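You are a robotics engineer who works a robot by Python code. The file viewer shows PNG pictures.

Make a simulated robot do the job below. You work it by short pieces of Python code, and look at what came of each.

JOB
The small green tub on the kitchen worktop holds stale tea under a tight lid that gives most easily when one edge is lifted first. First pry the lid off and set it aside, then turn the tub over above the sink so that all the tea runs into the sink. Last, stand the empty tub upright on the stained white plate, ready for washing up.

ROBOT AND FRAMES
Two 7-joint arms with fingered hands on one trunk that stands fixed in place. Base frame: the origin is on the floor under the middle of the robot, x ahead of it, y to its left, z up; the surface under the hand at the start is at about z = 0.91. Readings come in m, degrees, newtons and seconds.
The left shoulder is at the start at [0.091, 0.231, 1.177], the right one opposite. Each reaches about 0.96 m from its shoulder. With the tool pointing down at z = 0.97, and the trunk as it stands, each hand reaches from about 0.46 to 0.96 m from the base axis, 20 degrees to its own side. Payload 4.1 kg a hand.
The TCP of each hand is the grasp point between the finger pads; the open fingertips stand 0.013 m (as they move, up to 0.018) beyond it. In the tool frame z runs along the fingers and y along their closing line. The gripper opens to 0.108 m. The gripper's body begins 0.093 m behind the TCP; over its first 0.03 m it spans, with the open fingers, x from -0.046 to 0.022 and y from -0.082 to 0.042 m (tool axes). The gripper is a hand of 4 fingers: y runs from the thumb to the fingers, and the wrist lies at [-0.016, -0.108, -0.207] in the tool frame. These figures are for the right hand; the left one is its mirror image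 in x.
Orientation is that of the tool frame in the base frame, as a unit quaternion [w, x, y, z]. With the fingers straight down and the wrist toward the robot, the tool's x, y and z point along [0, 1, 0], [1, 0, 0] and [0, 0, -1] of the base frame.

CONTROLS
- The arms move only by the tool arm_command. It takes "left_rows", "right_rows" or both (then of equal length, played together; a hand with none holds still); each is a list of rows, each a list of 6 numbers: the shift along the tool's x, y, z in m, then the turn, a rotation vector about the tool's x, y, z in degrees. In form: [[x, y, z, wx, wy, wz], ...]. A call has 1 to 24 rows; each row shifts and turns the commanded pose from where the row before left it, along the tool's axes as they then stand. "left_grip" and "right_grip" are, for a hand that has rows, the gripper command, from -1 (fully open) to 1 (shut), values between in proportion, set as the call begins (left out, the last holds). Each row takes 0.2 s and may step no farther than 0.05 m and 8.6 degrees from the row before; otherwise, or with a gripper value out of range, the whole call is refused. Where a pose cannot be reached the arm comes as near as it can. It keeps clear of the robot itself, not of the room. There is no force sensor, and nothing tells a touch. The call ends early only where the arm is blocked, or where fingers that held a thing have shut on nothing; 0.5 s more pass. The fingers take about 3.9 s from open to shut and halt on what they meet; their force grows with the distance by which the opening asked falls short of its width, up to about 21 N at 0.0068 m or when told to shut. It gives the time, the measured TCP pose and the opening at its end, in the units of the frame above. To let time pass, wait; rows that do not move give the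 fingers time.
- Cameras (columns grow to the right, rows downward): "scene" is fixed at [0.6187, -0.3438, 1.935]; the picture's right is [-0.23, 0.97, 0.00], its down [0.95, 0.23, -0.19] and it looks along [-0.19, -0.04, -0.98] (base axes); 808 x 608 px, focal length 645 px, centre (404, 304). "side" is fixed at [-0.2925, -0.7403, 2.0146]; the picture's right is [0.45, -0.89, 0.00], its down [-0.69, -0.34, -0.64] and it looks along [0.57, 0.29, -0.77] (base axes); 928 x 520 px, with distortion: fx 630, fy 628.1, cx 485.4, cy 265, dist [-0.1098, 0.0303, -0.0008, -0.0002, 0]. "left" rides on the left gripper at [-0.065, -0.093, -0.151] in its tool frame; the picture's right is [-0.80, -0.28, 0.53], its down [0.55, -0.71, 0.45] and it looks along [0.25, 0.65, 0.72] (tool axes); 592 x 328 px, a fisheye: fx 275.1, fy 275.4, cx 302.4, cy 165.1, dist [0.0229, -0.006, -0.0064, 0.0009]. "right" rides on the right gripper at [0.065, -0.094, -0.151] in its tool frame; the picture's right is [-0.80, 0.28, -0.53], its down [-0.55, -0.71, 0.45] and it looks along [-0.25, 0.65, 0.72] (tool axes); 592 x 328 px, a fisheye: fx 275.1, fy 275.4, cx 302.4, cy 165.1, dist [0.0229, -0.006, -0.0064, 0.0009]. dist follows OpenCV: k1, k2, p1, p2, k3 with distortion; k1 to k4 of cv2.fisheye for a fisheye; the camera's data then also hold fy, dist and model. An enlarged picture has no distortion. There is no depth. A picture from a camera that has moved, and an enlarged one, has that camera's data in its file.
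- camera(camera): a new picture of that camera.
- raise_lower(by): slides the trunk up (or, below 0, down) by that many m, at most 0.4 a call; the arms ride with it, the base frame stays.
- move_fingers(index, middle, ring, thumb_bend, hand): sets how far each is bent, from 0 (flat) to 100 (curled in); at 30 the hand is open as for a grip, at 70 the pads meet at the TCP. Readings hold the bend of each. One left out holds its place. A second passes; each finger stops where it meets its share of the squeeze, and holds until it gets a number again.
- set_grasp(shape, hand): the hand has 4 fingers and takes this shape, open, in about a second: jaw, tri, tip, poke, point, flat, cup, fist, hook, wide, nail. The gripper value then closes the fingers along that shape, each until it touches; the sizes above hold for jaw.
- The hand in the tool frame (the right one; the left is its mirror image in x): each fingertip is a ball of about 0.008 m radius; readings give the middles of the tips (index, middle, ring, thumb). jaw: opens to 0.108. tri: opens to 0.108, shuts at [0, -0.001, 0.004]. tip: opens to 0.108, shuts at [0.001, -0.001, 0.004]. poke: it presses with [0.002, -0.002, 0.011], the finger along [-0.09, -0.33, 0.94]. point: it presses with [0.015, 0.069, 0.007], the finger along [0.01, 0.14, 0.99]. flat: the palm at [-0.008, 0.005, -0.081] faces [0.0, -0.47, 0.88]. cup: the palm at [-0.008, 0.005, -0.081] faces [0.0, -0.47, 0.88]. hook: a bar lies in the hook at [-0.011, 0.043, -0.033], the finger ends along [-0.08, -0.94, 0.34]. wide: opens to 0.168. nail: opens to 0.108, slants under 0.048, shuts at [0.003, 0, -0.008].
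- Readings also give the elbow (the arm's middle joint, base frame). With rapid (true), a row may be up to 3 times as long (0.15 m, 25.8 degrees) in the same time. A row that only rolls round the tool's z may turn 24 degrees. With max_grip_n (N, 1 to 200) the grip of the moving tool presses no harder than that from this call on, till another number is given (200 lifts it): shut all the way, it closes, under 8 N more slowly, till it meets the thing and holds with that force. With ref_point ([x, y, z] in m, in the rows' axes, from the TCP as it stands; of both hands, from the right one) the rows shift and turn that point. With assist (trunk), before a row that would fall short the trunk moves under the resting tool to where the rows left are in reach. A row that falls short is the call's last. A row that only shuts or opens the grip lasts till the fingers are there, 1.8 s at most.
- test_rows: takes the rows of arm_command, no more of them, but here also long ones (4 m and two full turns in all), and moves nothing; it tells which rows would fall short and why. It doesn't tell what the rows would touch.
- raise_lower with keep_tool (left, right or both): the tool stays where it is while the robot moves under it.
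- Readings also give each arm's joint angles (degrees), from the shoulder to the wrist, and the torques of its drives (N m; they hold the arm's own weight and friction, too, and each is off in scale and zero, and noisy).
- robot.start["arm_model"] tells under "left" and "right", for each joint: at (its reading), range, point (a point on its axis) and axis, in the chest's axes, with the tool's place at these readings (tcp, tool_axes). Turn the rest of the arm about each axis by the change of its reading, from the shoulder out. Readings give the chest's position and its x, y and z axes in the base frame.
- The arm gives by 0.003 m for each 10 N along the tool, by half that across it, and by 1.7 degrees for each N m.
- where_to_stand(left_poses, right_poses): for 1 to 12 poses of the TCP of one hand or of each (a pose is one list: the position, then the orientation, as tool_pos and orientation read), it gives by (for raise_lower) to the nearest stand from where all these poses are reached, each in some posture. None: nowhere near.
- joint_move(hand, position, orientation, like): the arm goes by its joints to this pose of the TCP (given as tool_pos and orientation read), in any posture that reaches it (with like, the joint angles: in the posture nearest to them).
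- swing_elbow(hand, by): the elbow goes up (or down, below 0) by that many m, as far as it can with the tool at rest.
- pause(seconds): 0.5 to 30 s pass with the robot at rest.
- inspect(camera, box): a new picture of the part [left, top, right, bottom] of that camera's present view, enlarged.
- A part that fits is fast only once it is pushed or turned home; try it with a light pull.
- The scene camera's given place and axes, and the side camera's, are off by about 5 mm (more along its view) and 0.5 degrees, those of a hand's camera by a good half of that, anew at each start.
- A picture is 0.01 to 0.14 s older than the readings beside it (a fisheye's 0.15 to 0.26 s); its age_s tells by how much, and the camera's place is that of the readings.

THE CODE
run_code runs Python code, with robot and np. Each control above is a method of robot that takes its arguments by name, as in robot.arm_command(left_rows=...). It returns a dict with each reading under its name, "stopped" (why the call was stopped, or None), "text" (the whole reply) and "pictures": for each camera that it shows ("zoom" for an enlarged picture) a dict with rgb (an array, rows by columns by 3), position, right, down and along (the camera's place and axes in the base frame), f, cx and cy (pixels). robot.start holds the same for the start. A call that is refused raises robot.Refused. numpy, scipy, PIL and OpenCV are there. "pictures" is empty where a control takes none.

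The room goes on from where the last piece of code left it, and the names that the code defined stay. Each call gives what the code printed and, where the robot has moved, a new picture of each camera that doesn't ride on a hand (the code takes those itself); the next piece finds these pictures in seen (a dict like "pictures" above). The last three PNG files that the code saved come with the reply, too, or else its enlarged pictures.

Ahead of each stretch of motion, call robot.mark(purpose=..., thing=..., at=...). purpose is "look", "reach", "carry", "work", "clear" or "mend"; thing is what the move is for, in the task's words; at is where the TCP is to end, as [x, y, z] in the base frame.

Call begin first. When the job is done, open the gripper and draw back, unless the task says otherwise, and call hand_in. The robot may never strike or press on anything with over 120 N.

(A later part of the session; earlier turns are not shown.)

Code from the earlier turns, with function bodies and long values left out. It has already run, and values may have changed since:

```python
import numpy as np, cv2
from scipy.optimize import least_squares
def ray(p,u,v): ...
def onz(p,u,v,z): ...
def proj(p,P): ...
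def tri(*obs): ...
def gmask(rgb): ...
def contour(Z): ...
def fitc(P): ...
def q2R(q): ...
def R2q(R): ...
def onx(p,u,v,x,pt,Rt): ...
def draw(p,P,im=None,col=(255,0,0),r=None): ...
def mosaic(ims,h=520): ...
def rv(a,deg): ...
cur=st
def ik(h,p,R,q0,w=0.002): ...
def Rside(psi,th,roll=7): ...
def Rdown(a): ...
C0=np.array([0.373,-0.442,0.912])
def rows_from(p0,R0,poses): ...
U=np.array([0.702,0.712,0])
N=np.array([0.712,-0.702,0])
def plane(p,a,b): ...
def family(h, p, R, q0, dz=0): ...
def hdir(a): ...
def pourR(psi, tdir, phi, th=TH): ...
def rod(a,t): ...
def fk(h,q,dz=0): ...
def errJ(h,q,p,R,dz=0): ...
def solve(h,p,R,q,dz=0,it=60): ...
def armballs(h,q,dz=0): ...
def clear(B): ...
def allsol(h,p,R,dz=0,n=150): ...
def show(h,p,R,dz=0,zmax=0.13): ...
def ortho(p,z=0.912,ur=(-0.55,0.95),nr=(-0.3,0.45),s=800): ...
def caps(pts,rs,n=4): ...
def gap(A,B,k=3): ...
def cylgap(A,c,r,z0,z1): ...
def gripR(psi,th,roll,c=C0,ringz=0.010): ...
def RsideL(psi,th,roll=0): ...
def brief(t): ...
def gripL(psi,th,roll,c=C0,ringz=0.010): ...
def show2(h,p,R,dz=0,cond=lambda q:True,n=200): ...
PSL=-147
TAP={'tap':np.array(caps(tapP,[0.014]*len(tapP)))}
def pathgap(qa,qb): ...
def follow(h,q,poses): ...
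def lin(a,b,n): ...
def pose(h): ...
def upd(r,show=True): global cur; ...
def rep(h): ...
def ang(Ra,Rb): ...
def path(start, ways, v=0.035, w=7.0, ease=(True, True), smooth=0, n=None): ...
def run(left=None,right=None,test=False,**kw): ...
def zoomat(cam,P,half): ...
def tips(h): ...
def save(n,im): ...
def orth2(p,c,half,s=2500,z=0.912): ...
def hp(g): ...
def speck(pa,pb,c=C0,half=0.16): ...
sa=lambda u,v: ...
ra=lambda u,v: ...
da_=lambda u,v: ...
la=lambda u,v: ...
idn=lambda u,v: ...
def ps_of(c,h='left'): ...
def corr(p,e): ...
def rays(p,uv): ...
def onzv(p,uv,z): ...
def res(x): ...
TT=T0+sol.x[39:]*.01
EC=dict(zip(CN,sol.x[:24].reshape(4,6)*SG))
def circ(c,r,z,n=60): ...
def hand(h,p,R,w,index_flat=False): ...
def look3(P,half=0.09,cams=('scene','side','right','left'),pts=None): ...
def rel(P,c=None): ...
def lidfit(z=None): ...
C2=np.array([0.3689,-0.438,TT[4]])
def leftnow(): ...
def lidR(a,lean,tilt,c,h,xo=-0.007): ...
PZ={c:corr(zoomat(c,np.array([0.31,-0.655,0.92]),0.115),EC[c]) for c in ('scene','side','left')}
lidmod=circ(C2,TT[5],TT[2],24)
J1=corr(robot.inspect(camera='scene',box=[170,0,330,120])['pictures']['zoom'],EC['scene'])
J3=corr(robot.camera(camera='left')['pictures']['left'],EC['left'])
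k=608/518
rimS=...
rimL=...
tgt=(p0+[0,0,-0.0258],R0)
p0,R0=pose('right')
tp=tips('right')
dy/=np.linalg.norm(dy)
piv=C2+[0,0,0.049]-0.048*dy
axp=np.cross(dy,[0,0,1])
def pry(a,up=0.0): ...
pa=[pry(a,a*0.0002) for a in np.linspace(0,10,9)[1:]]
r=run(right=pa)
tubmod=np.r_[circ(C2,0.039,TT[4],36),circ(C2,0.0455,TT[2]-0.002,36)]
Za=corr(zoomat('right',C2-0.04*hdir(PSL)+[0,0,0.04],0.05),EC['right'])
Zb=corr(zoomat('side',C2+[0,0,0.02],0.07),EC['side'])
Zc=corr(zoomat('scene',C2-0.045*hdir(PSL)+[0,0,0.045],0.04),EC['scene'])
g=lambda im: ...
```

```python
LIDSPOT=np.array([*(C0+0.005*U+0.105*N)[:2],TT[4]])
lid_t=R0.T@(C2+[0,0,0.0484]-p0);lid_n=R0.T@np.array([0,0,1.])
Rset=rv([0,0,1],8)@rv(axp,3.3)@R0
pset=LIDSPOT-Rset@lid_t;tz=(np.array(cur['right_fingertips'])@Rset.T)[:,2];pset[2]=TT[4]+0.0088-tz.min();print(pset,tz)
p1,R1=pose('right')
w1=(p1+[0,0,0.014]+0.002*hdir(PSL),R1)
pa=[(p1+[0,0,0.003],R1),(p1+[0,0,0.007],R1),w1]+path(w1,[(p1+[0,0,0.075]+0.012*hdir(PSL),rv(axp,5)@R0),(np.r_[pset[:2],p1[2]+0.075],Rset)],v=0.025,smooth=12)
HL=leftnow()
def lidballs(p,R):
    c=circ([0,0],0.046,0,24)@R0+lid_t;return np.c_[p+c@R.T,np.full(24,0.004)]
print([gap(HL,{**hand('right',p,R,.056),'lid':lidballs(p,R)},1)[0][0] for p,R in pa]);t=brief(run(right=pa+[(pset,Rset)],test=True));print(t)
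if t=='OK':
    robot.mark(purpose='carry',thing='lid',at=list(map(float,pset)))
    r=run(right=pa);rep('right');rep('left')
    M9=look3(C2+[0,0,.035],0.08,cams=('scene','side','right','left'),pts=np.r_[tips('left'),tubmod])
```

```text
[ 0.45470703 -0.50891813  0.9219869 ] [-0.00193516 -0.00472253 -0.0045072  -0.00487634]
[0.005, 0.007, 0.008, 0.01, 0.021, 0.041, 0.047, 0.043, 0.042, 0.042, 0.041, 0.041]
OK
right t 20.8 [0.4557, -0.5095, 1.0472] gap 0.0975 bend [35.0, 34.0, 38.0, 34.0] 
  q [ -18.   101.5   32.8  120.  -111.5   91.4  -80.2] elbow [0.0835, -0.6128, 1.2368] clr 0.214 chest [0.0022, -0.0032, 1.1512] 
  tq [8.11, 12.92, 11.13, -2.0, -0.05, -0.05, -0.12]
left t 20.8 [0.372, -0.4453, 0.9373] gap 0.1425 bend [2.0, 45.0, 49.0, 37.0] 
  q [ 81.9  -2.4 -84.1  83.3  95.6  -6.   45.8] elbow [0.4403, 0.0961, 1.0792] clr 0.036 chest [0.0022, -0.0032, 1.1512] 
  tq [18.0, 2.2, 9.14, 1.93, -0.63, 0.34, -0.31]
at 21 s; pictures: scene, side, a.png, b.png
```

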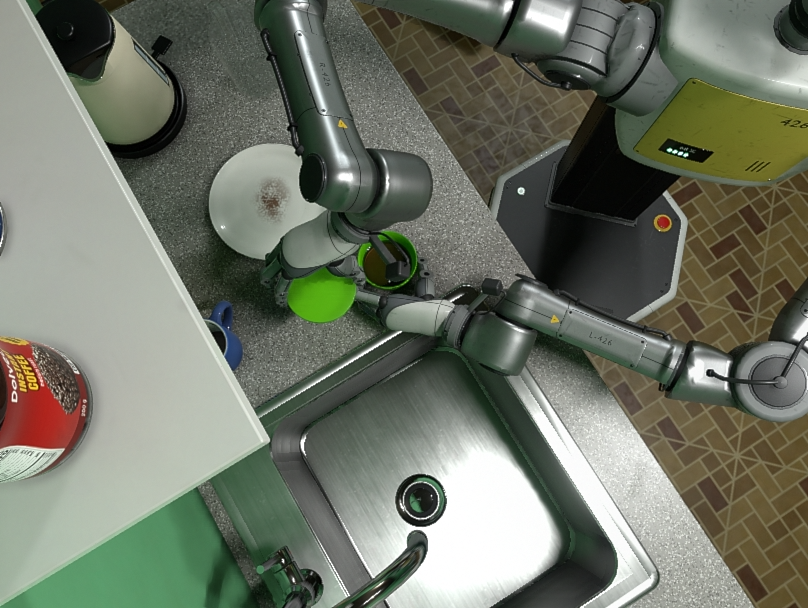

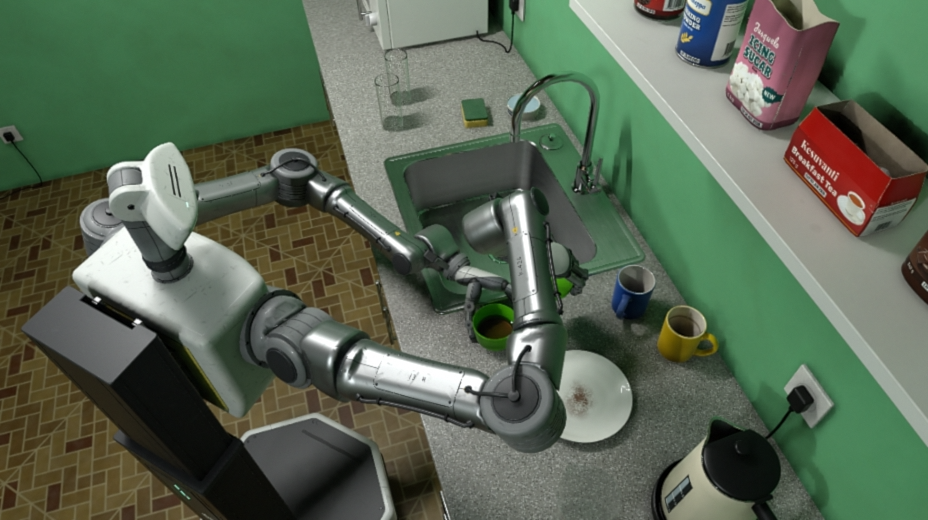

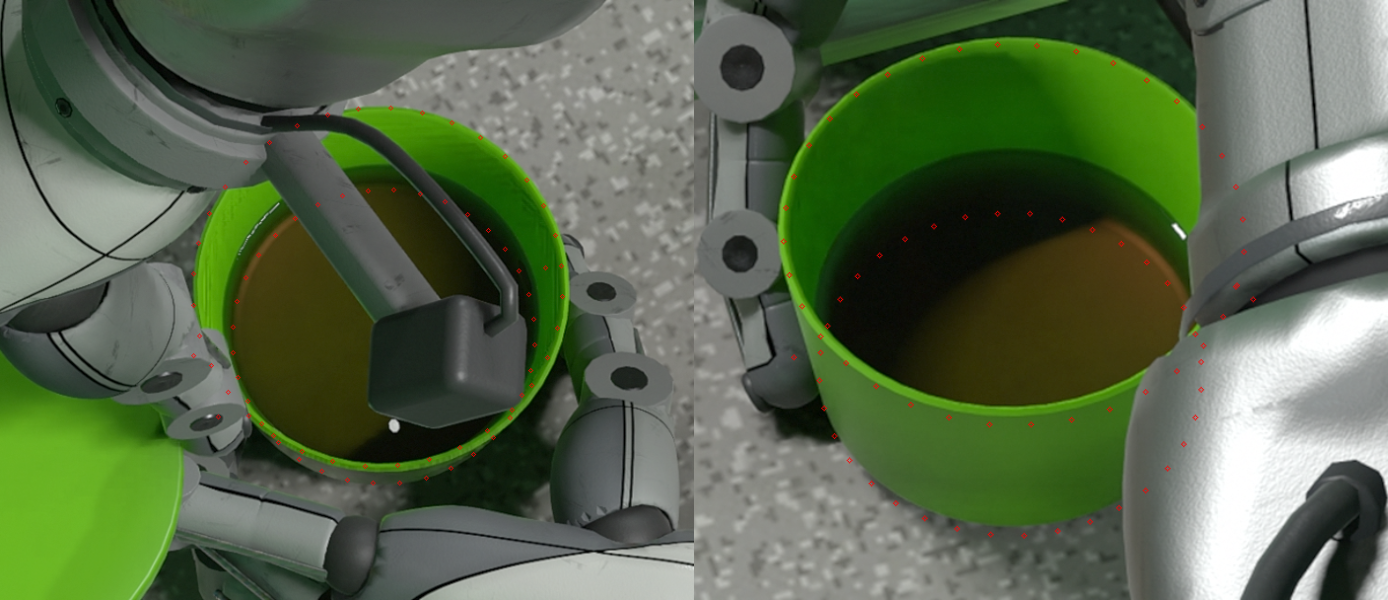

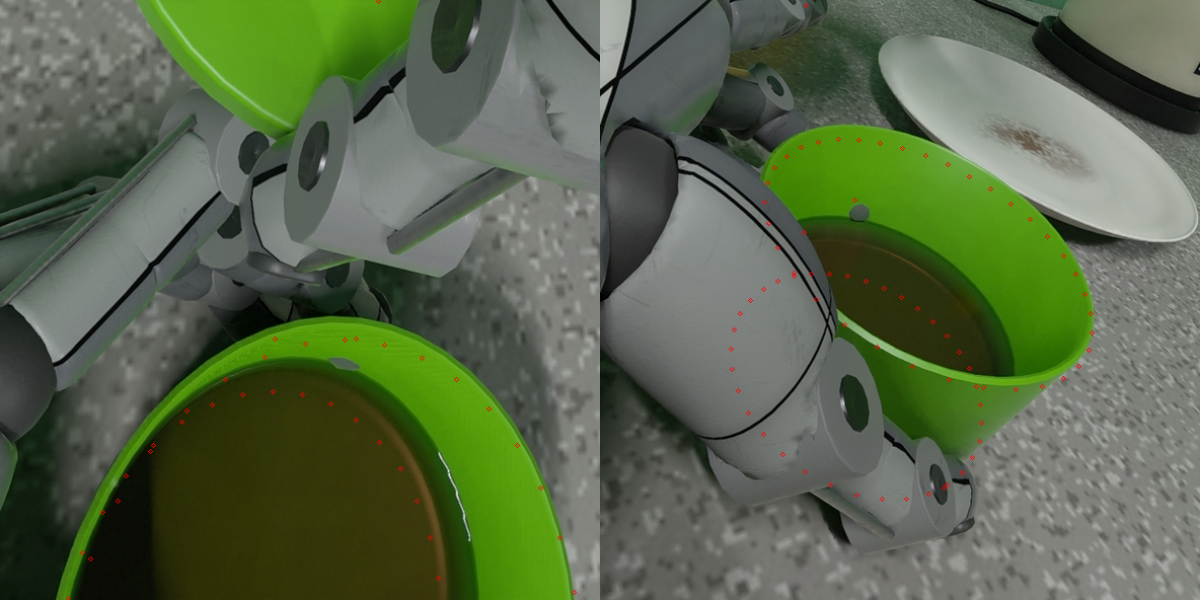

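```python
pL0,RL0=pose('left')
TC=C2+[0,0,0.0275]
tub_t=RL0.T@(TC-pL0);tub_a=RL0.T@np.array([0,0,1.])
def tubpose(c,R): return np.array(c)-R@tub_t,R
def UN(u,n,z): return np.r_[(C0+u*U+n*N)[:2],z]
wv=TC-(pL0+RL0@np.array([0.016,-0.108,-0.207]));waz=np.degrees(np.arctan2(wv[1],wv[0]));print(waz,np.degrees(np.arcsin(wv[2]/np.linalg.norm(wv))))
def pourpose(s,yaw,u,n,el=7,z0=0.985,z1=1.03):
    ax=hdir(waz+yaw)*np.cos(np.radians(el))+[0,0,-np.sin(np.radians(el))]
    return tubpose(UN(u,n,z0+(z1-z0)*(s/175)**1.5),rv(ax,s)@rv([0,0,1],yaw)@RL0)
def lefthand(p,R):
    H=hand('left',p,R,0.038,True);H['thumb']=hand('left',p,R,0.058,True)['thumb'];H['tub']=np.array([np.r_[p+R@tub_t,0.053]]);return H
qL=np.array(cur['left_joint angles'])
HRset=hand('right',pset,Rset,0.061)
for yaw in [10,25,40,55]:
    u,n=0.30,0.095
    carry=path((pL0,RL0),[tubpose(TC+[0,0,0.035]+0.01*U,RL0),pourpose(0,yaw,u,n)],v=0.025,w=5,smooth=15)
    pour=[pourpose(s,yaw,u,n) for s in np.linspace(0,175,26)[1:]]
    Q=follow('left',qL,carry+pour)
    print(yaw,'tilt dir',np.round((pour[8][1]@tub_a)@np.c_[U,N],2),'end tilt',np.degrees(np.arccos((pour[-1][1]@tub_a)[2])).round())
    for i in [len(carry)-1,len(carry)+12,len(Q)-1]:print('   ',Q[i].round(),fk('left',Q[i])[2][3].round(2))
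    print('   clr',round(min(clear(armballs('left',q)) for q in Q),3),'tap',min(gap(lefthand(*x),TAP,1)[0] for x in carry+pour),'right',min(gap(lefthand(*x),HRset,1)[0] for x in pour))
    print('   ',brief(run(left=carry[2::3]+[carry[-1]]+pour[2::3]+pour[-1:]+pour[::-1][4::5]+[carry[-1]],test=True)))
```

```text
-116.0227831599449 -15.976845159824594
10 tilt dir [-0.36 -0.81] end tilt 165.0
    [ 77.   2. -44.  45. 118. -50.  -1.] [0.45 0.13 1.07]
    [ 62.  -1. -26.  62. 112. -54. -91.] [0.42 0.15 0.99]
    [  68.   -6.  -14.   45.  111.  -82. -182.] [0.42 0.11 1.02]
   clr 0.043 tap (0.042, 'index', 'tap') right (0.103, 'index', 'cam')
     row 15 (row 15: joint 7 at its end (1 is at the shoulder); short by 0.002 m and 5.0 degrees; another posture of the arm reaches the last pose; 
25 tilt dir [-0.56 -0.69] end tilt 165.0
    [ 77.  14. -68.  72. 103. -17.  36.] [0.46 0.21 1.08]
    [ 76.  17. -81.  81.  60.  16.  -7.] [0.46 0.23 1.08]
    [ 79.  15. -90.  65.  26.  41. -53.] [0.46 0.21 1.08]
   clr 0.011 tap (0.036, 'index', 'tap') right (0.092, 'index', 'cam')
    OK
40 tilt dir [-0.72 -0.52] end tilt 165.0
    [ 108.   12. -114.   81.  145.   25.   42.] [0.45 0.14 1.26]
    [ 123.   -4. -140.   87.  145.   68.  -18.] [0.39 0.03 1.3 ]
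    [ 126.  -20. -165.   82.  140.   88.  -77.] [ 0.35 -0.04  1.26]
   clr 0.032 tap (0.026, 'index', 'tap') right (0.093, 'index', 'cam')
    OK
55 tilt dir [-0.83 -0.31] end tilt 165.0
    [ 118.    5. -122.   84.  174.   38.   36.] [0.42 0.08 1.3 ]
    [ 136.  -21. -149.   86.  177.   71.  -11.] [ 0.31 -0.07  1.29]
    [ 133.  -42. -180.   84.  176.   85.  -61.] [ 0.25 -0.12  1.19]
   clr 0.018 tap (0.014, 'index', 'tap') right (0.108, 'index', 'cam')
    OK
at 21 s; pictures: scene, side
```

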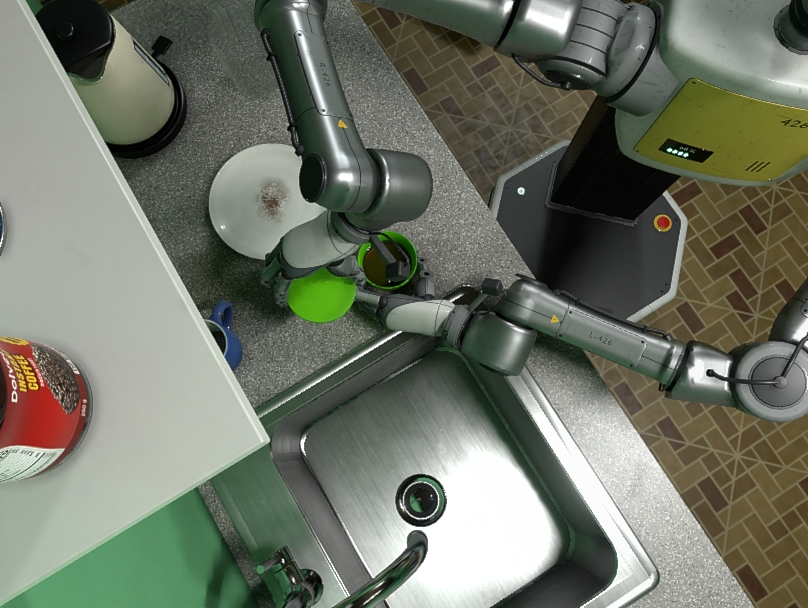

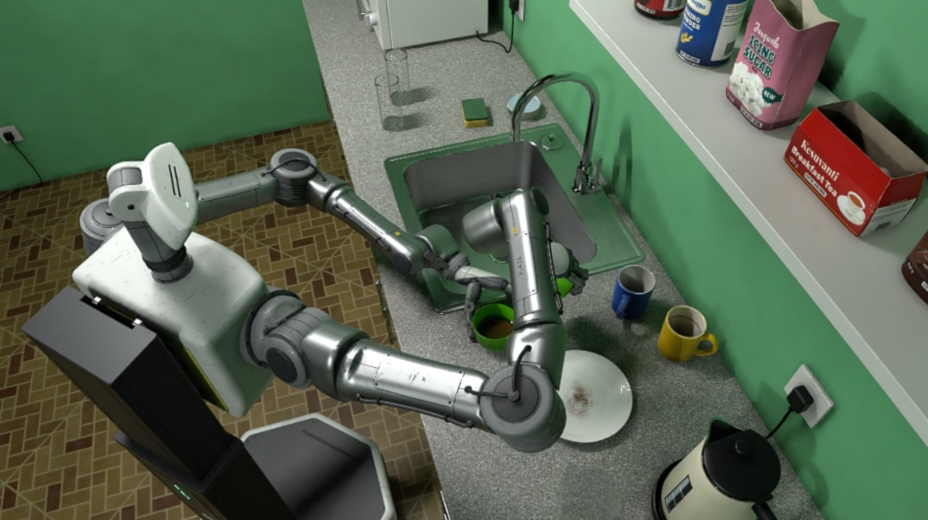

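```python
def sinkclear(H):
    o=[]
    for k,B in H.items():
        u=(B[:,:3]-C0)@U;n=(B[:,:3]-C0)@N;z=B[:,2]-0.916
        din=np.minimum.reduce([u-0.14,0.58-u,n+0.06,0.29-n])
        d=np.where(din>0,np.where(z>0,np.hypot(din,z),din),z)-B[:,3];o.append((round(float(d.min()),3),k))
    return min(o)
def pourpose(s,yaw=25,u=0.28,n=0.09,el=8,z0=0.985,z1=1.04):
    ax=hdir(waz+yaw)*np.cos(np.radians(el))+[0,0,-np.sin(np.radians(el))]
    return tubpose(UN(u,n,z0+(z1-z0)*(s/175)**2),rv(ax,s)@rv([0,0,1],yaw)@RL0)
carry=path((pL0,RL0),[tubpose(TC+[0,0,0.033]+0.008*U,RL0),tubpose(UN(0.13,0.015,0.98),rv([0,0,1],8)@RL0),pourpose(0)],v=0.022,w=5,smooth=15)
pour=[pourpose(s) for s in np.linspace(0,175,26)[1:]]
Q=follow('left',qL,carry+pour)
print(len(carry),Q[[3,8,len(carry)-1,len(carry)+12,-1]].round())
print('clr',round(min(clear(armballs('left',q)) for q in Q),3),'wrist z',min(fk('left',q)[2][5][2] for q in Q[3:]),'tap',min(gap(lefthand(*x),TAP,1)[0] for x in carry+pour),'sink',min(sinkclear(lefthand(*x)) for x in pour),np.degrees(np.arccos((pour[-1][1]@tub_a)[2])))
p1,R1=pose('right')
k0=7
rpath=[(p1,R1)]*k0+path((p1,R1),[(pset+[0,0,0.004],Rset)],n=len(carry)-k0)
print([gap(lefthand(*a),{**hand('right',*b,.056),'lid':lidballs(*b)},1)[0] for a,b in zip(carry,rpath)])
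print([ (round(float((p+R@tub_t-C0)@U),3),round(float((p+R@tub_t)[2]-0.026),3)) for p,R in carry[:8]])
```

```text
17 [[  84.    3.  -81.   86.   97.   -8.   47.]
 [  81.   12.  -78.   87.   99.  -11.   45.]
 [  81.   15.  -76.   76.   99.  -10.   46.]
 [  97.   16. -106.   84.   97.   36.  -21.]
 [  99.   15. -115.   77.   68.   48.  -76.]]
clr 0.042 wrist z 1.0266560832205336 tap (0.05, 'index', 'tap') sink (0.007, 'cam') 163.24179886493357
[(0.034, 'index', 'thumb'), (0.019, 'index', 'thumb'), (0.011, 'index', 'lid'), (0.01, 'index', 'lid'), (0.012, 'index', 'lid'), (0.026, 'index', 'lid'), (0.047, 'index', 'lid'), (0.058, 'tub', 'thumb'), (0.068, 'tub', 'lid'), (0.075, 'tub', 'lid'), (0.087, 'tub', 'lid'), (0.102, 'tub', 'lid'), (0.118, 'tub', 'lid'), (0.137, 'tub', 'lid'), (0.15, 'tub', 'cam'), (0.157, 'tub', 'cam'), (0.161, 'tub', 'cam')]
[(0.002, 0.917), (0.006, 0.933), (0.02, 0.944), (0.041, 0.946), (0.062, 0.948), (0.083, 0.95), (0.104, 0.952), (0.125, 0.953)]
at 21 s; pictures: none, as the robot has not moved
```

```python
def pourpose(s,yaw=25,u=0.275,n=0.105,el=8,z0=0.995,z1=1.045):
    ax=hdir(waz+yaw)*np.cos(np.radians(el))+[0,0,-np.sin(np.radians(el))]
    return tubpose(UN(u,n,z0+(z1-z0)*(s/175)**1.5),rv(ax,s)@rv([0,0,1],yaw)@RL0)
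pour=[pourpose(s) for s in np.linspace(0,175,26)[1:]]
print('tap',min(gap(lefthand(*x),TAP,1)[0] for x in pour),'sink',min(sinkclear(lefthand(*x)) for x in pour))
carry=path((pL0,RL0),[tubpose(TC+[0,0,0.016]+0.002*U,RL0),tubpose(TC+[0,0,0.027]+0.045*U-0.005*N,RL0),tubpose(UN(0.13,0.01,0.975),rv([0,0,1],8)@RL0),pourpose(0)],v=0.021,w=5,smooth=15)
k0=7
rpath=[(p1,R1)]*k0+path((p1,R1),[(pset+[0,0,0.005],Rset)],n=len(carry)-k0)
gm=min(gap(lefthand(*a),{**hand('right',*b,.056),'lid':lidballs(*b)},1)[0] for a,b in zip(carry,rpath));print(len(carry),gm)
t=brief(run(left=carry,right=rpath,test=True));print(t)
if t=='OK' and gm[0]>0.015:
    robot.mark(purpose='carry',thing='small green tub',at=list(map(float,carry[-1][0])))
    r=run(left=carry,right=rpath);rep('left');rep('right');print(cur['left_fingertips']);print(tips('right')[:,2]-TT[4])
    pn,Rn=pose('left')
    def tubm(p,R): return p+(tubmod+[0,0,0.002]-pL0)@RL0@R.T
    M10=look3(pn+Rn@tub_t,0.08,cams=('scene','left'),pts=tubm(pn,Rn))
    Zr=corr(zoomat('right',LIDSPOT,0.08),EC['right']);Zs=corr(zoomat('scene',LIDSPOT,0.1),EC['scene']);save('b',mosaic([g(Zr['rgb']),g(Zs['rgb'])],600))
```

```text
tap (0.043, 'index', 'tap') sink (0.021, 'cam')
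18 (0.02, 'index', 'lid')
OK
left t 25.6 [0.6416, -0.325, 0.9965] gap 0.1416 bend [2.0, 45.0, 49.0, 37.0] 
  q [ 86.   15.1 -81.8  75.9 102.6  -5.9  48.9] elbow [0.474, 0.1959, 1.1334] clr 0.097 chest [0.0039, -0.0019, 1.1487] 
  tq [25.16, 6.09, 11.47, 0.69, -0.8, 1.64, -0.18]
right t 25.6 [0.4532, -0.5097, 0.9259] gap 0.0974 bend [35.0, 34.0, 38.0, 34.0] 
  q [ -31.5  119.9   14.7  122.7 -119.7   63.7  -54.2] elbow [0.132, -0.5745, 1.3243] clr 0.159 chest [0.0039, -0.0019, 1.1487] 
  tq [10.31, 10.76, 8.37, -2.72, 0.02, 0.18, 0.02]
[[-0.0117, 0.1005, -0.0221], [0.0081, 0.039, 0.0082], [0.0302, 0.0351, 0.0039], [0.0059, -0.0533, 0.0017]]
[0.01580341 0.01276444 0.01304306 0.01290984]
at 26 s; pictures: scene, side, a.png, b.png
```

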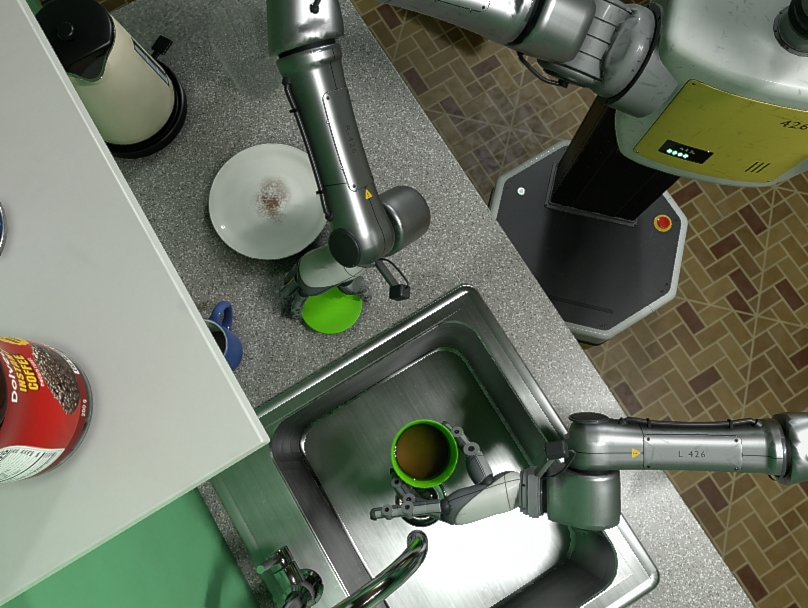

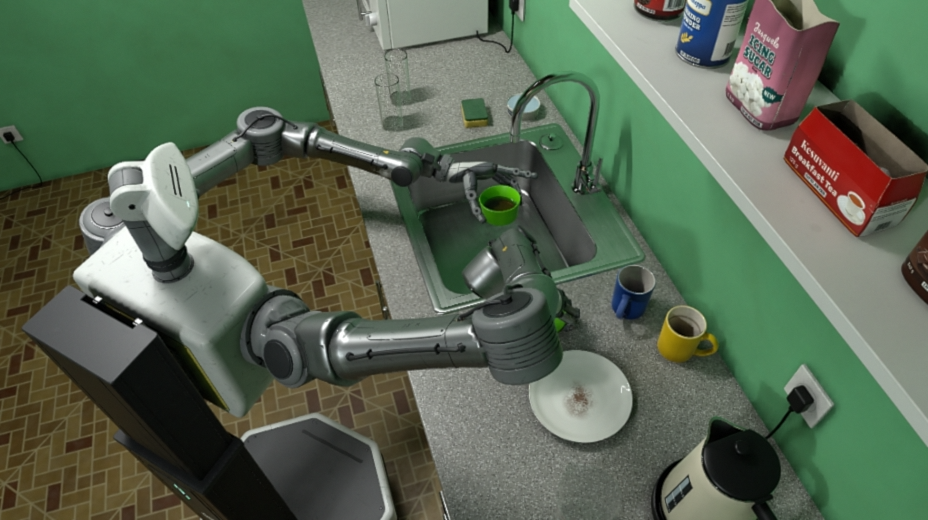

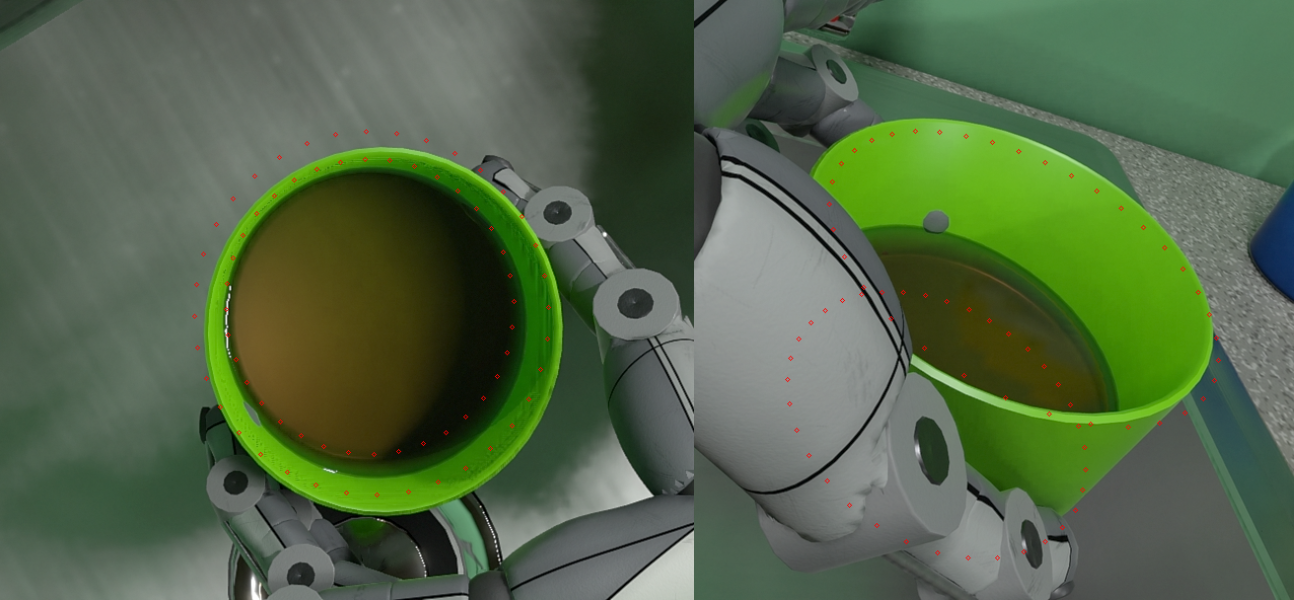

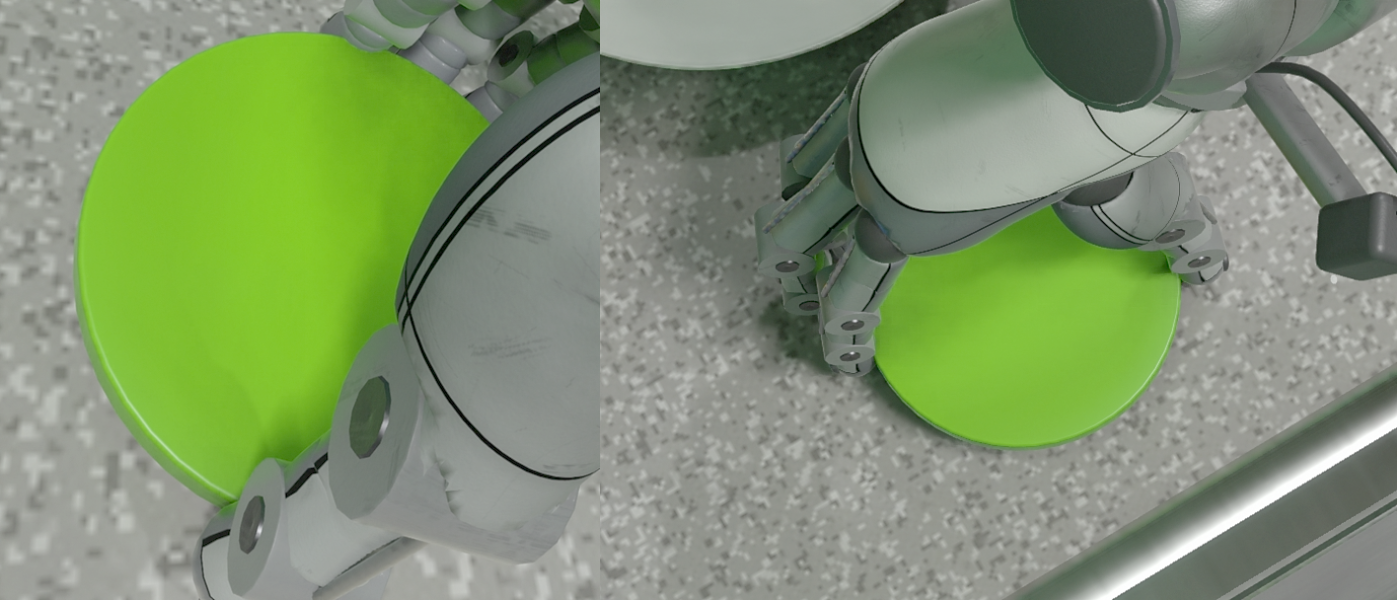

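```python
p1,R1=pose('right')
robot.mark(purpose='carry',thing='lid',at=list(map(float,p1-[0,0,0.0045])))
r=run(right=[(p1-[0,0,0.003],R1),(p1-[0,0,0.0045],R1)]);print(tips('right')[:,2]-TT[4],cur['right_joint torques'])
HO=UN(0.02,0.015,TC[2]+0.03);HOyaw=8
Rw=lidR(PSL+HOyaw+90-19,12,0,C2,0)[1];pw=HO+[0,0,0.11]+0.02*hdir(PSL)
robot.mark(purpose='clear',thing='lid',at=list(map(float,pw)))
r=upd(robot.arm_command(right_rows=[[0]*6],right_grip=-1));print(cur['right_finger_gap'])
p1,R1=pose('right')
if cur['right_finger_gap']>0.105:
    pa=path((p1,R1),[(p1+[0,0,0.05],R1),(pw,Rw)],v=0.03,smooth=12)
    r=run(right=pa);rep('right')
Zs=corr(zoomat('scene',LIDSPOT,0.1),EC['scene']);save('a',g(Zs['rgb']))
rep('left');print(cur['left_fingertips'])
S1=[2,6,12,19,26,32]+list(np.linspace(36.5,100,18));S2=[105,112,120,128,136,144,152,160,167,172,175]
print(brief(run(left=[pourpose(s) for s in S1],test=True)),brief(run(left=[pourpose(s) for s in S1[1::2]+S2],test=True)))
```

```text
[0.01319987 0.0102128  0.01053128 0.00950768] [7.43, 8.52, 6.56, -1.46, 0.38, -0.43, -0.06]
0.1043
left t 28.2 [0.6435, -0.3249, 0.9966] gap 0.1416 bend [2.0, 45.0, 49.0, 37.0] 
  q [ 85.9  14.9 -81.5  75.7 102.6  -6.2  48.7] elbow [0.4721, 0.1958, 1.1354] clr 0.099 chest [0.0048, -0.0023, 1.1506] 
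  tq [25.01, 5.11, 11.06, 0.96, -0.82, 1.65, -0.12]
[[-0.0117, 0.1005, -0.0221], [0.0081, 0.039, 0.0082], [0.0302, 0.0351, 0.0039], [0.0059, -0.0533, 0.0017]]
OK OK
at 28 s; pictures: scene, side, a.png
```

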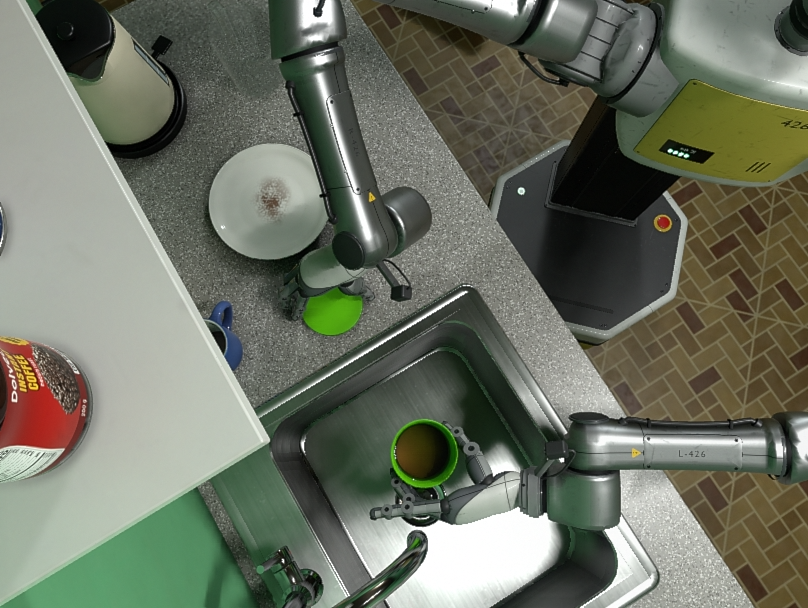

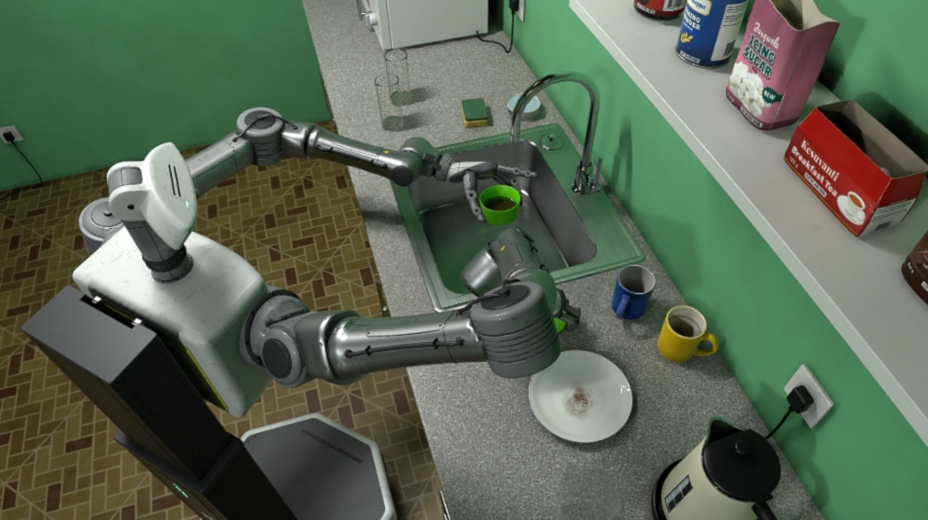

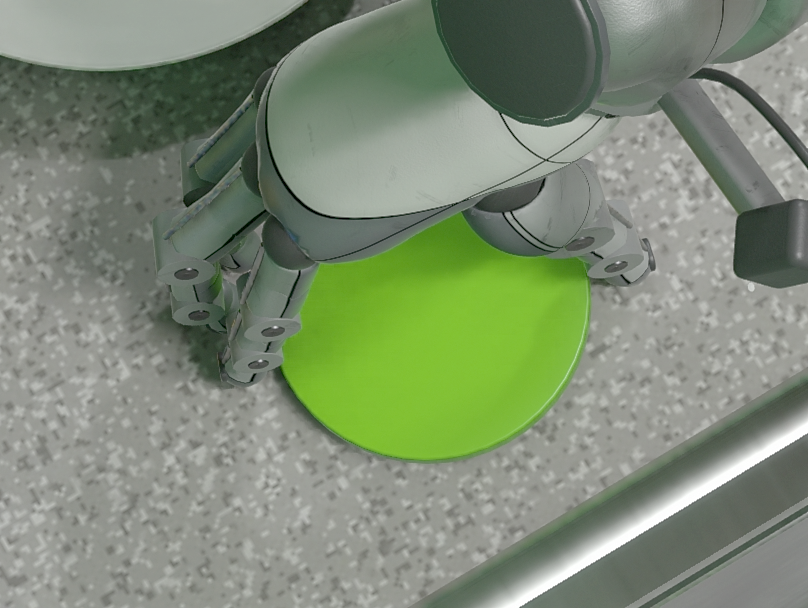

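```python
p1,R1=pose('right')
a0=(p1+[0,0,0.006],R1)
pa=[(p1+[0,0,0.003],R1),a0]+path(a0,[(p1+[0,0,0.05],R1),(pw,Rw)],v=0.03,smooth=12)
r=run(right=pa,right_grip=-1);rep('right')
Zs=corr(zoomat('scene',LIDSPOT,0.1),EC['scene']);Zr=corr(zoomat('right',LIDSPOT,0.08),EC['right']);Zl=corr(zoomat('left',LIDSPOT,0.08),EC['left'])
save('a',mosaic([g(Zs['rgb']),g(Zr['rgb']),g(Zl['rgb'])],480))
```

```text
right t 31.4 [0.3841, -0.4495, 1.0742] gap 0.1053 bend [30.0, 30.0, 30.0, 31.0] 
  q [ -16.2   96.9   44.5  133.2 -104.2  106.9  -73.8] elbow [0.0733, -0.62, 1.2153] clr 0.210 chest [0.0038, -0.0041, 1.1536] 
  tq [6.77, 12.18, 8.01, -3.5, -0.01, -0.11, -0.01]
at 31 s; pictures: scene, side, a.png
```

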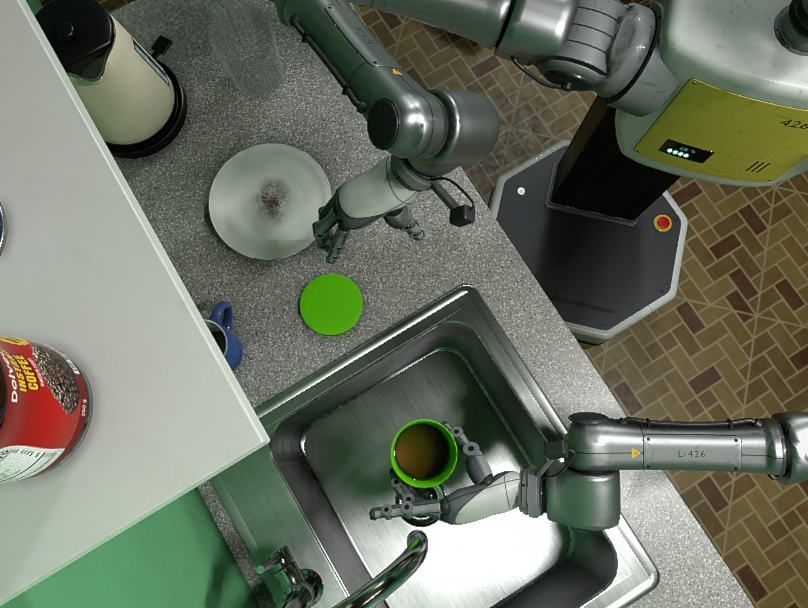

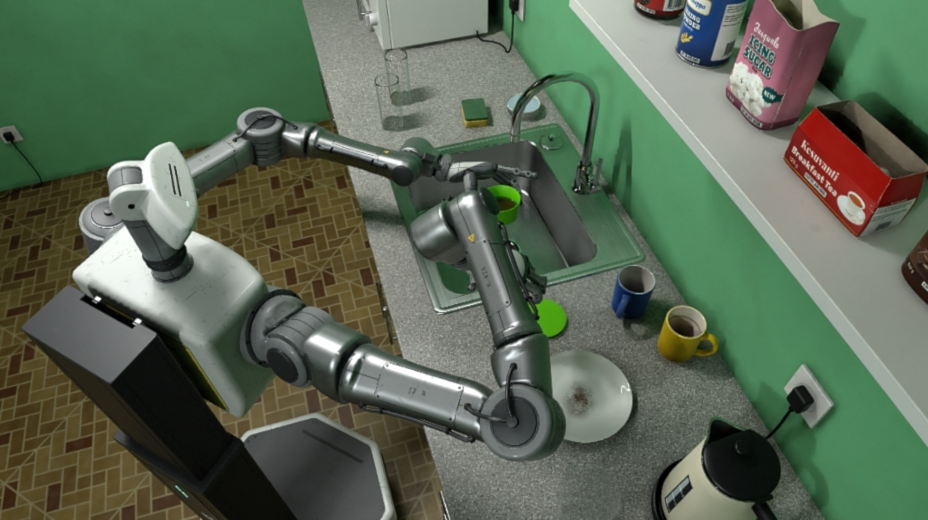

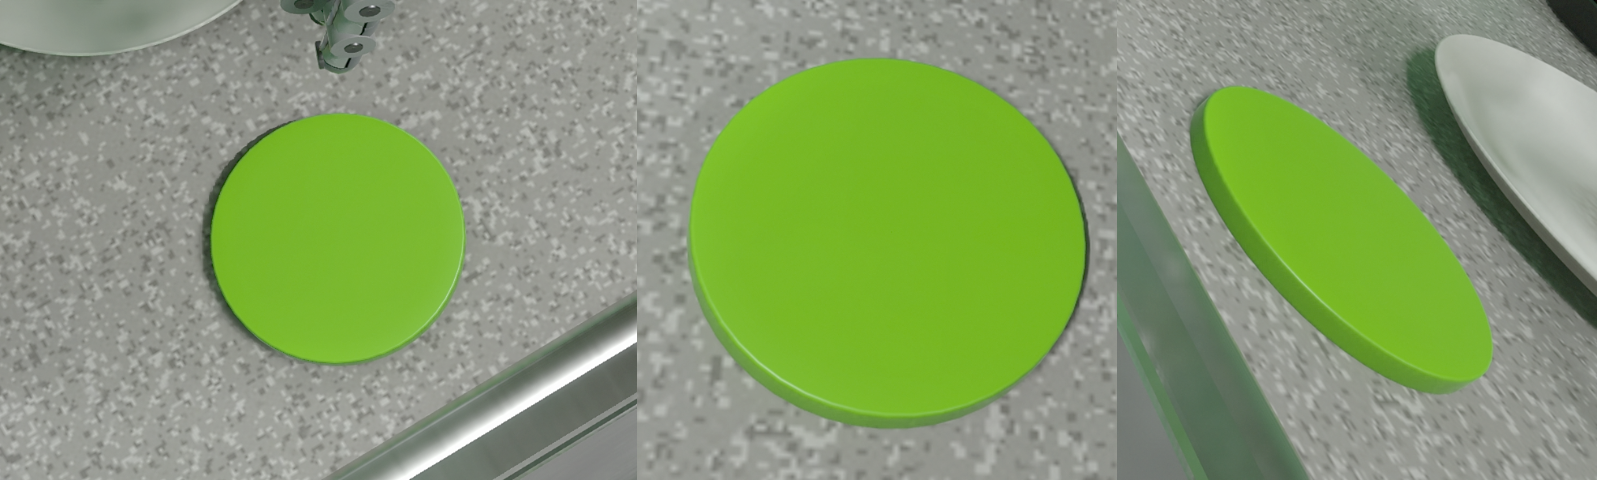

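```python
HR=hand('right',*pose('right'),0.061)
print(min(gap(lefthand(*pourpose(s)),HR,1)[0] for s in S1+S2))
robot.mark(purpose='work',thing='small green tub',at=list(map(float,pourpose(175)[0])))
r=run(left=[pourpose(s) for s in S1]);rep('left');print(cur['left_fingertips'])
pn,Rn=pose('left')
P1=[robot.camera(camera='left')['pictures']['left']['rgb'],zoomat('scene',pn-[0,0,.05],0.17)['rgb'],zoomat('right',pn-[0,0,.03],0.13)['rgb']]
save('c',mosaic([g(x) for x in P1],420))
Q=follow('left',np.array(cur['left_joint angles']),[pourpose(s) for s in S2]);cl_=min(clear(armballs('left',q)) for q in Q);t=brief(run(left=[pourpose(s) for s in S2],test=True));print(Q[-1].round(),cl_,t)
if not r['stopped'] and t=='OK' and cl_>0.01 and cur['left_bend'][1]<50:
    r=run(left=[pourpose(s) for s in S2]+[pourpose(175)]*4);rep('left');print(cur['left_fingertips'])
    pn,Rn=pose('left');print('tilt',np.degrees(np.arccos((Rn@tub_a)[2])))
    M11=look3(pn+Rn@tub_t,0.08,cams=('right','left'),pts=tubm(pn,Rn))
```

```text
(0.159, 'index', 'thumb')
left t 37.2 [0.6364, -0.3249, 1.0191] gap 0.1416 bend [2.0, 45.0, 49.0, 37.0] 
  q [  95.9   15.9 -103.9   82.9   93.    35.4  -27.6] elbow [0.4691, 0.1828, 1.1963] clr 0.078 chest [0.0028, -0.0026, 1.154] 
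  tq [23.75, 6.8, 10.11, -1.83, -0.58, 1.65, 0.07]
[[-0.0117, 0.1005, -0.0221], [0.0081, 0.039, 0.0082], [0.0302, 0.0351, 0.0039], [0.0059, -0.0533, 0.0017]]
[  97.   13. -113.   72.   64.   47.  -72.] 0.05040520374769723 OK
left t 40.7 [0.6348, -0.3254, 1.0441] gap 0.1415 bend [2.0, 45.0, 49.0, 37.0] 
  q [  97.7   13.8 -112.5   74.4   64.8   46.4  -72.6] elbow [0.4721, 0.1698, 1.1981] clr 0.056 chest [0.0028, -0.0037, 1.1527] 
  tq [23.91, 7.4, 9.57, -2.11, 0.25, 1.34, -0.08]
[[-0.0117, 0.1005, -0.0221], [0.0081, 0.039, 0.0082], [0.0302, 0.0351, 0.0039], [0.0059, -0.0533, 0.0017]]
tilt 163.11348620988628
at 41 s; pictures: scene, side, c.png, a.png
```

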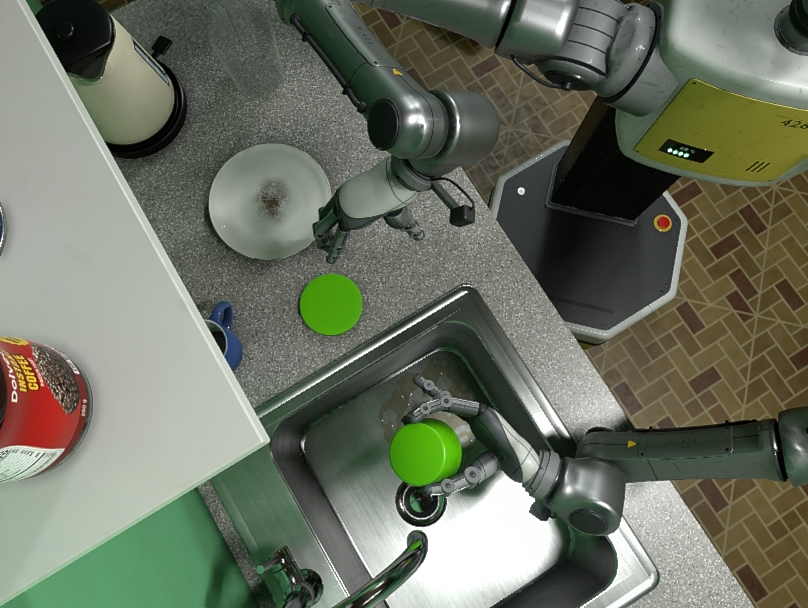

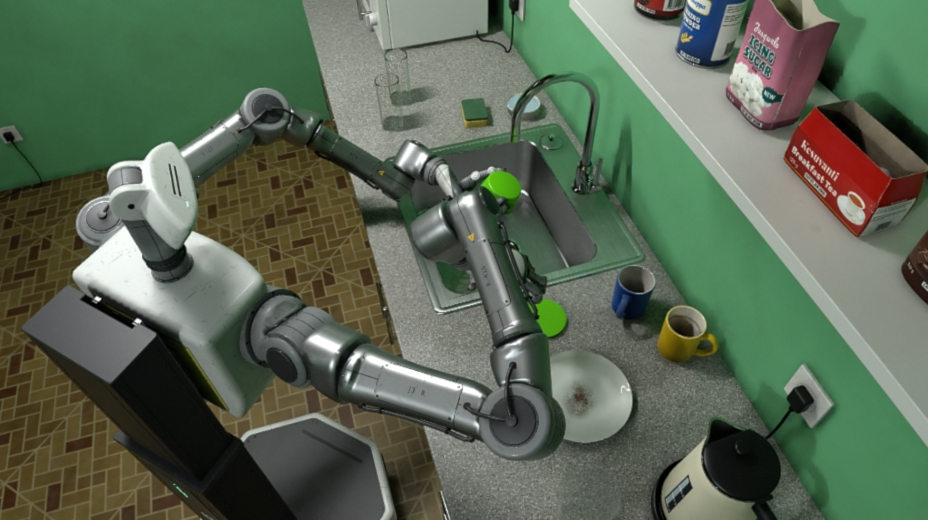

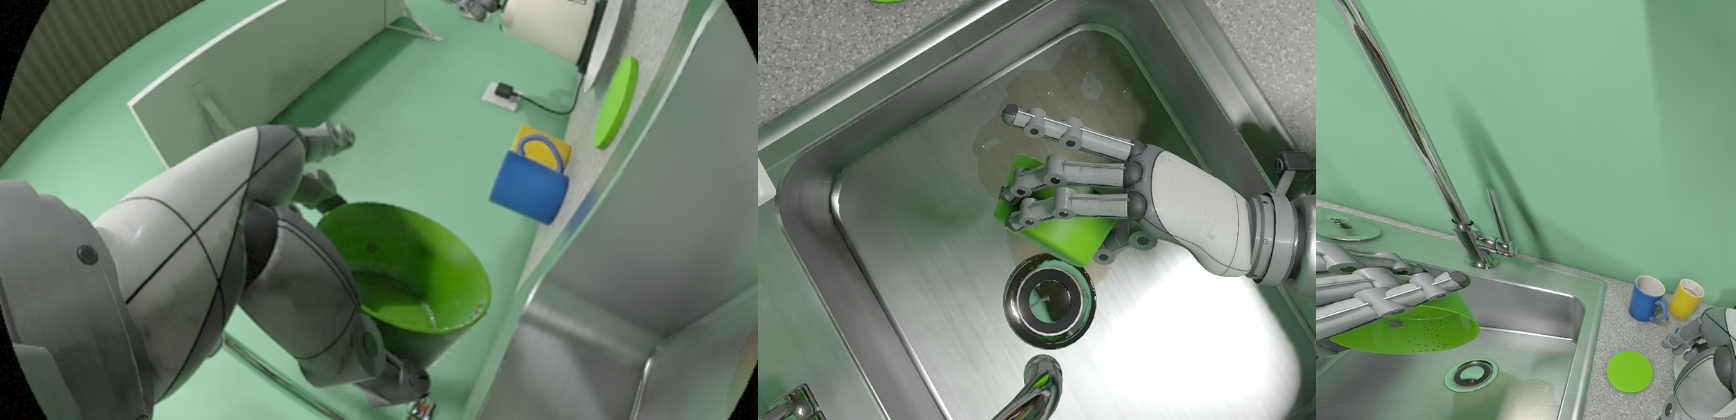

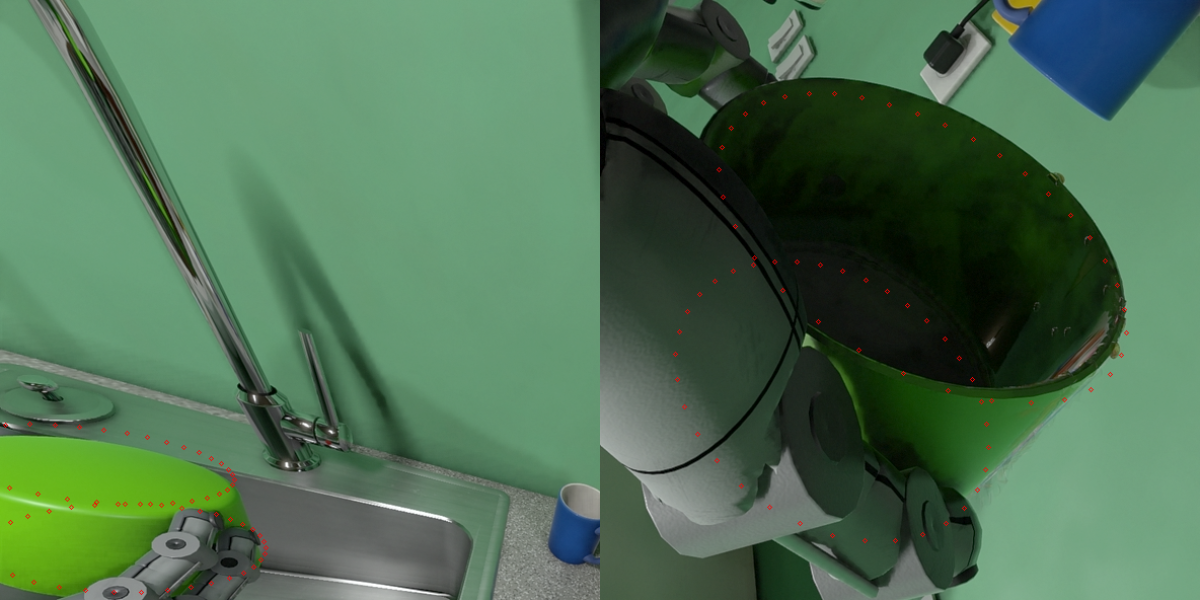

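```python
r=upd(robot.pause(seconds=2.0))
Zd=corr(zoomat('left',pn+Rn@tub_t,0.07),EC['left'])
p10=np.array([0.6416,-0.325,0.9965])
# hand pose for the M10 pictures from the left camera's mount
def handpose_from_cam(pc):
    A=np.c_[pc['right'],pc['down'],pc['along']];B=np.c_[Zd['right'],Zd['down'],Zd['along']];p,R=pose('left')
    Q=A@B.T;return pc['position']+Q@(p-Zd['position']),Q@R
p10,R10=handpose_from_cam(M10['left']);print(p10)
rimL=[((u-694)*592/600,v*592/600) for u,v in [(814,172),(850,132),(915,119),(1000,131),(1080,166),(1150,215),(1195,270),(1213,330),(1200,378),(1160,410),(1090,423),(1020,412),(960,388),(915,362)]]
m=gmask(M10['scene']['rgb']);cs,_=cv2.findContours(m,cv2.RETR_EXTERNAL,cv2.CHAIN_APPROX_NONE);rimS=max(cs,key=cv2.contourArea)[::60,0].astype(float)
def fitrim(obs,c0,r=None):
    def f(x):
        n=np.array([x[3],x[4],1]);n=n/np.linalg.norm(n);o=[]
        for i,(p,uv) in enumerate(obs):
            d=rays(p,uv);P=p['position']+d*(((x[:3]-p['position'])@n)/(d@n))[:,None];o.append(np.linalg.norm(P-x[:3],axis=1)-(r or x[5]))
        return np.concatenate(o)*1000
    s=least_squares(f,np.r_[c0,0,0,0.045],loss='soft_l1');n=np.array([s.x[3],s.x[4],1]);return s.x[:3],n/np.linalg.norm(n),r or s.x[5],np.std(s.fun)
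for obs,rr_ in (([(M10['left'],rimL),(M10['scene'],rimS)],None),([(M10['left'],rimL)],0.0455)):
    c,n,rr_,e=fitrim(obs,p10+[0,0,.025],rr_);print((R10.T@(c-p10)).round(4),(R10.T@n).round(3),round(rr_,4),round(e,2),'was',(tub_t+0.025*tub_a).round(4),tub_a.round(3),np.degrees(np.arccos(R10.T@n@tub_a)))
save('a',g(Zd['rgb']))
```

```text
[ 0.64203055 -0.32559097  0.99559553]
[-0.021  -0.0026 -0.0189] [-0.83   0.174 -0.529] 0.0459 0.37 was [-0.021  -0.0034 -0.0127] [-0.869  0.182 -0.46 ] 4.541962530578806
[-0.0218 -0.0037 -0.0194] [-0.836  0.167 -0.522] 0.0455 0.32 was [-0.021  -0.0034 -0.0127] [-0.869  0.182 -0.46 ] 4.082148410234342
at 43 s; pictures: scene, side, a.png
```

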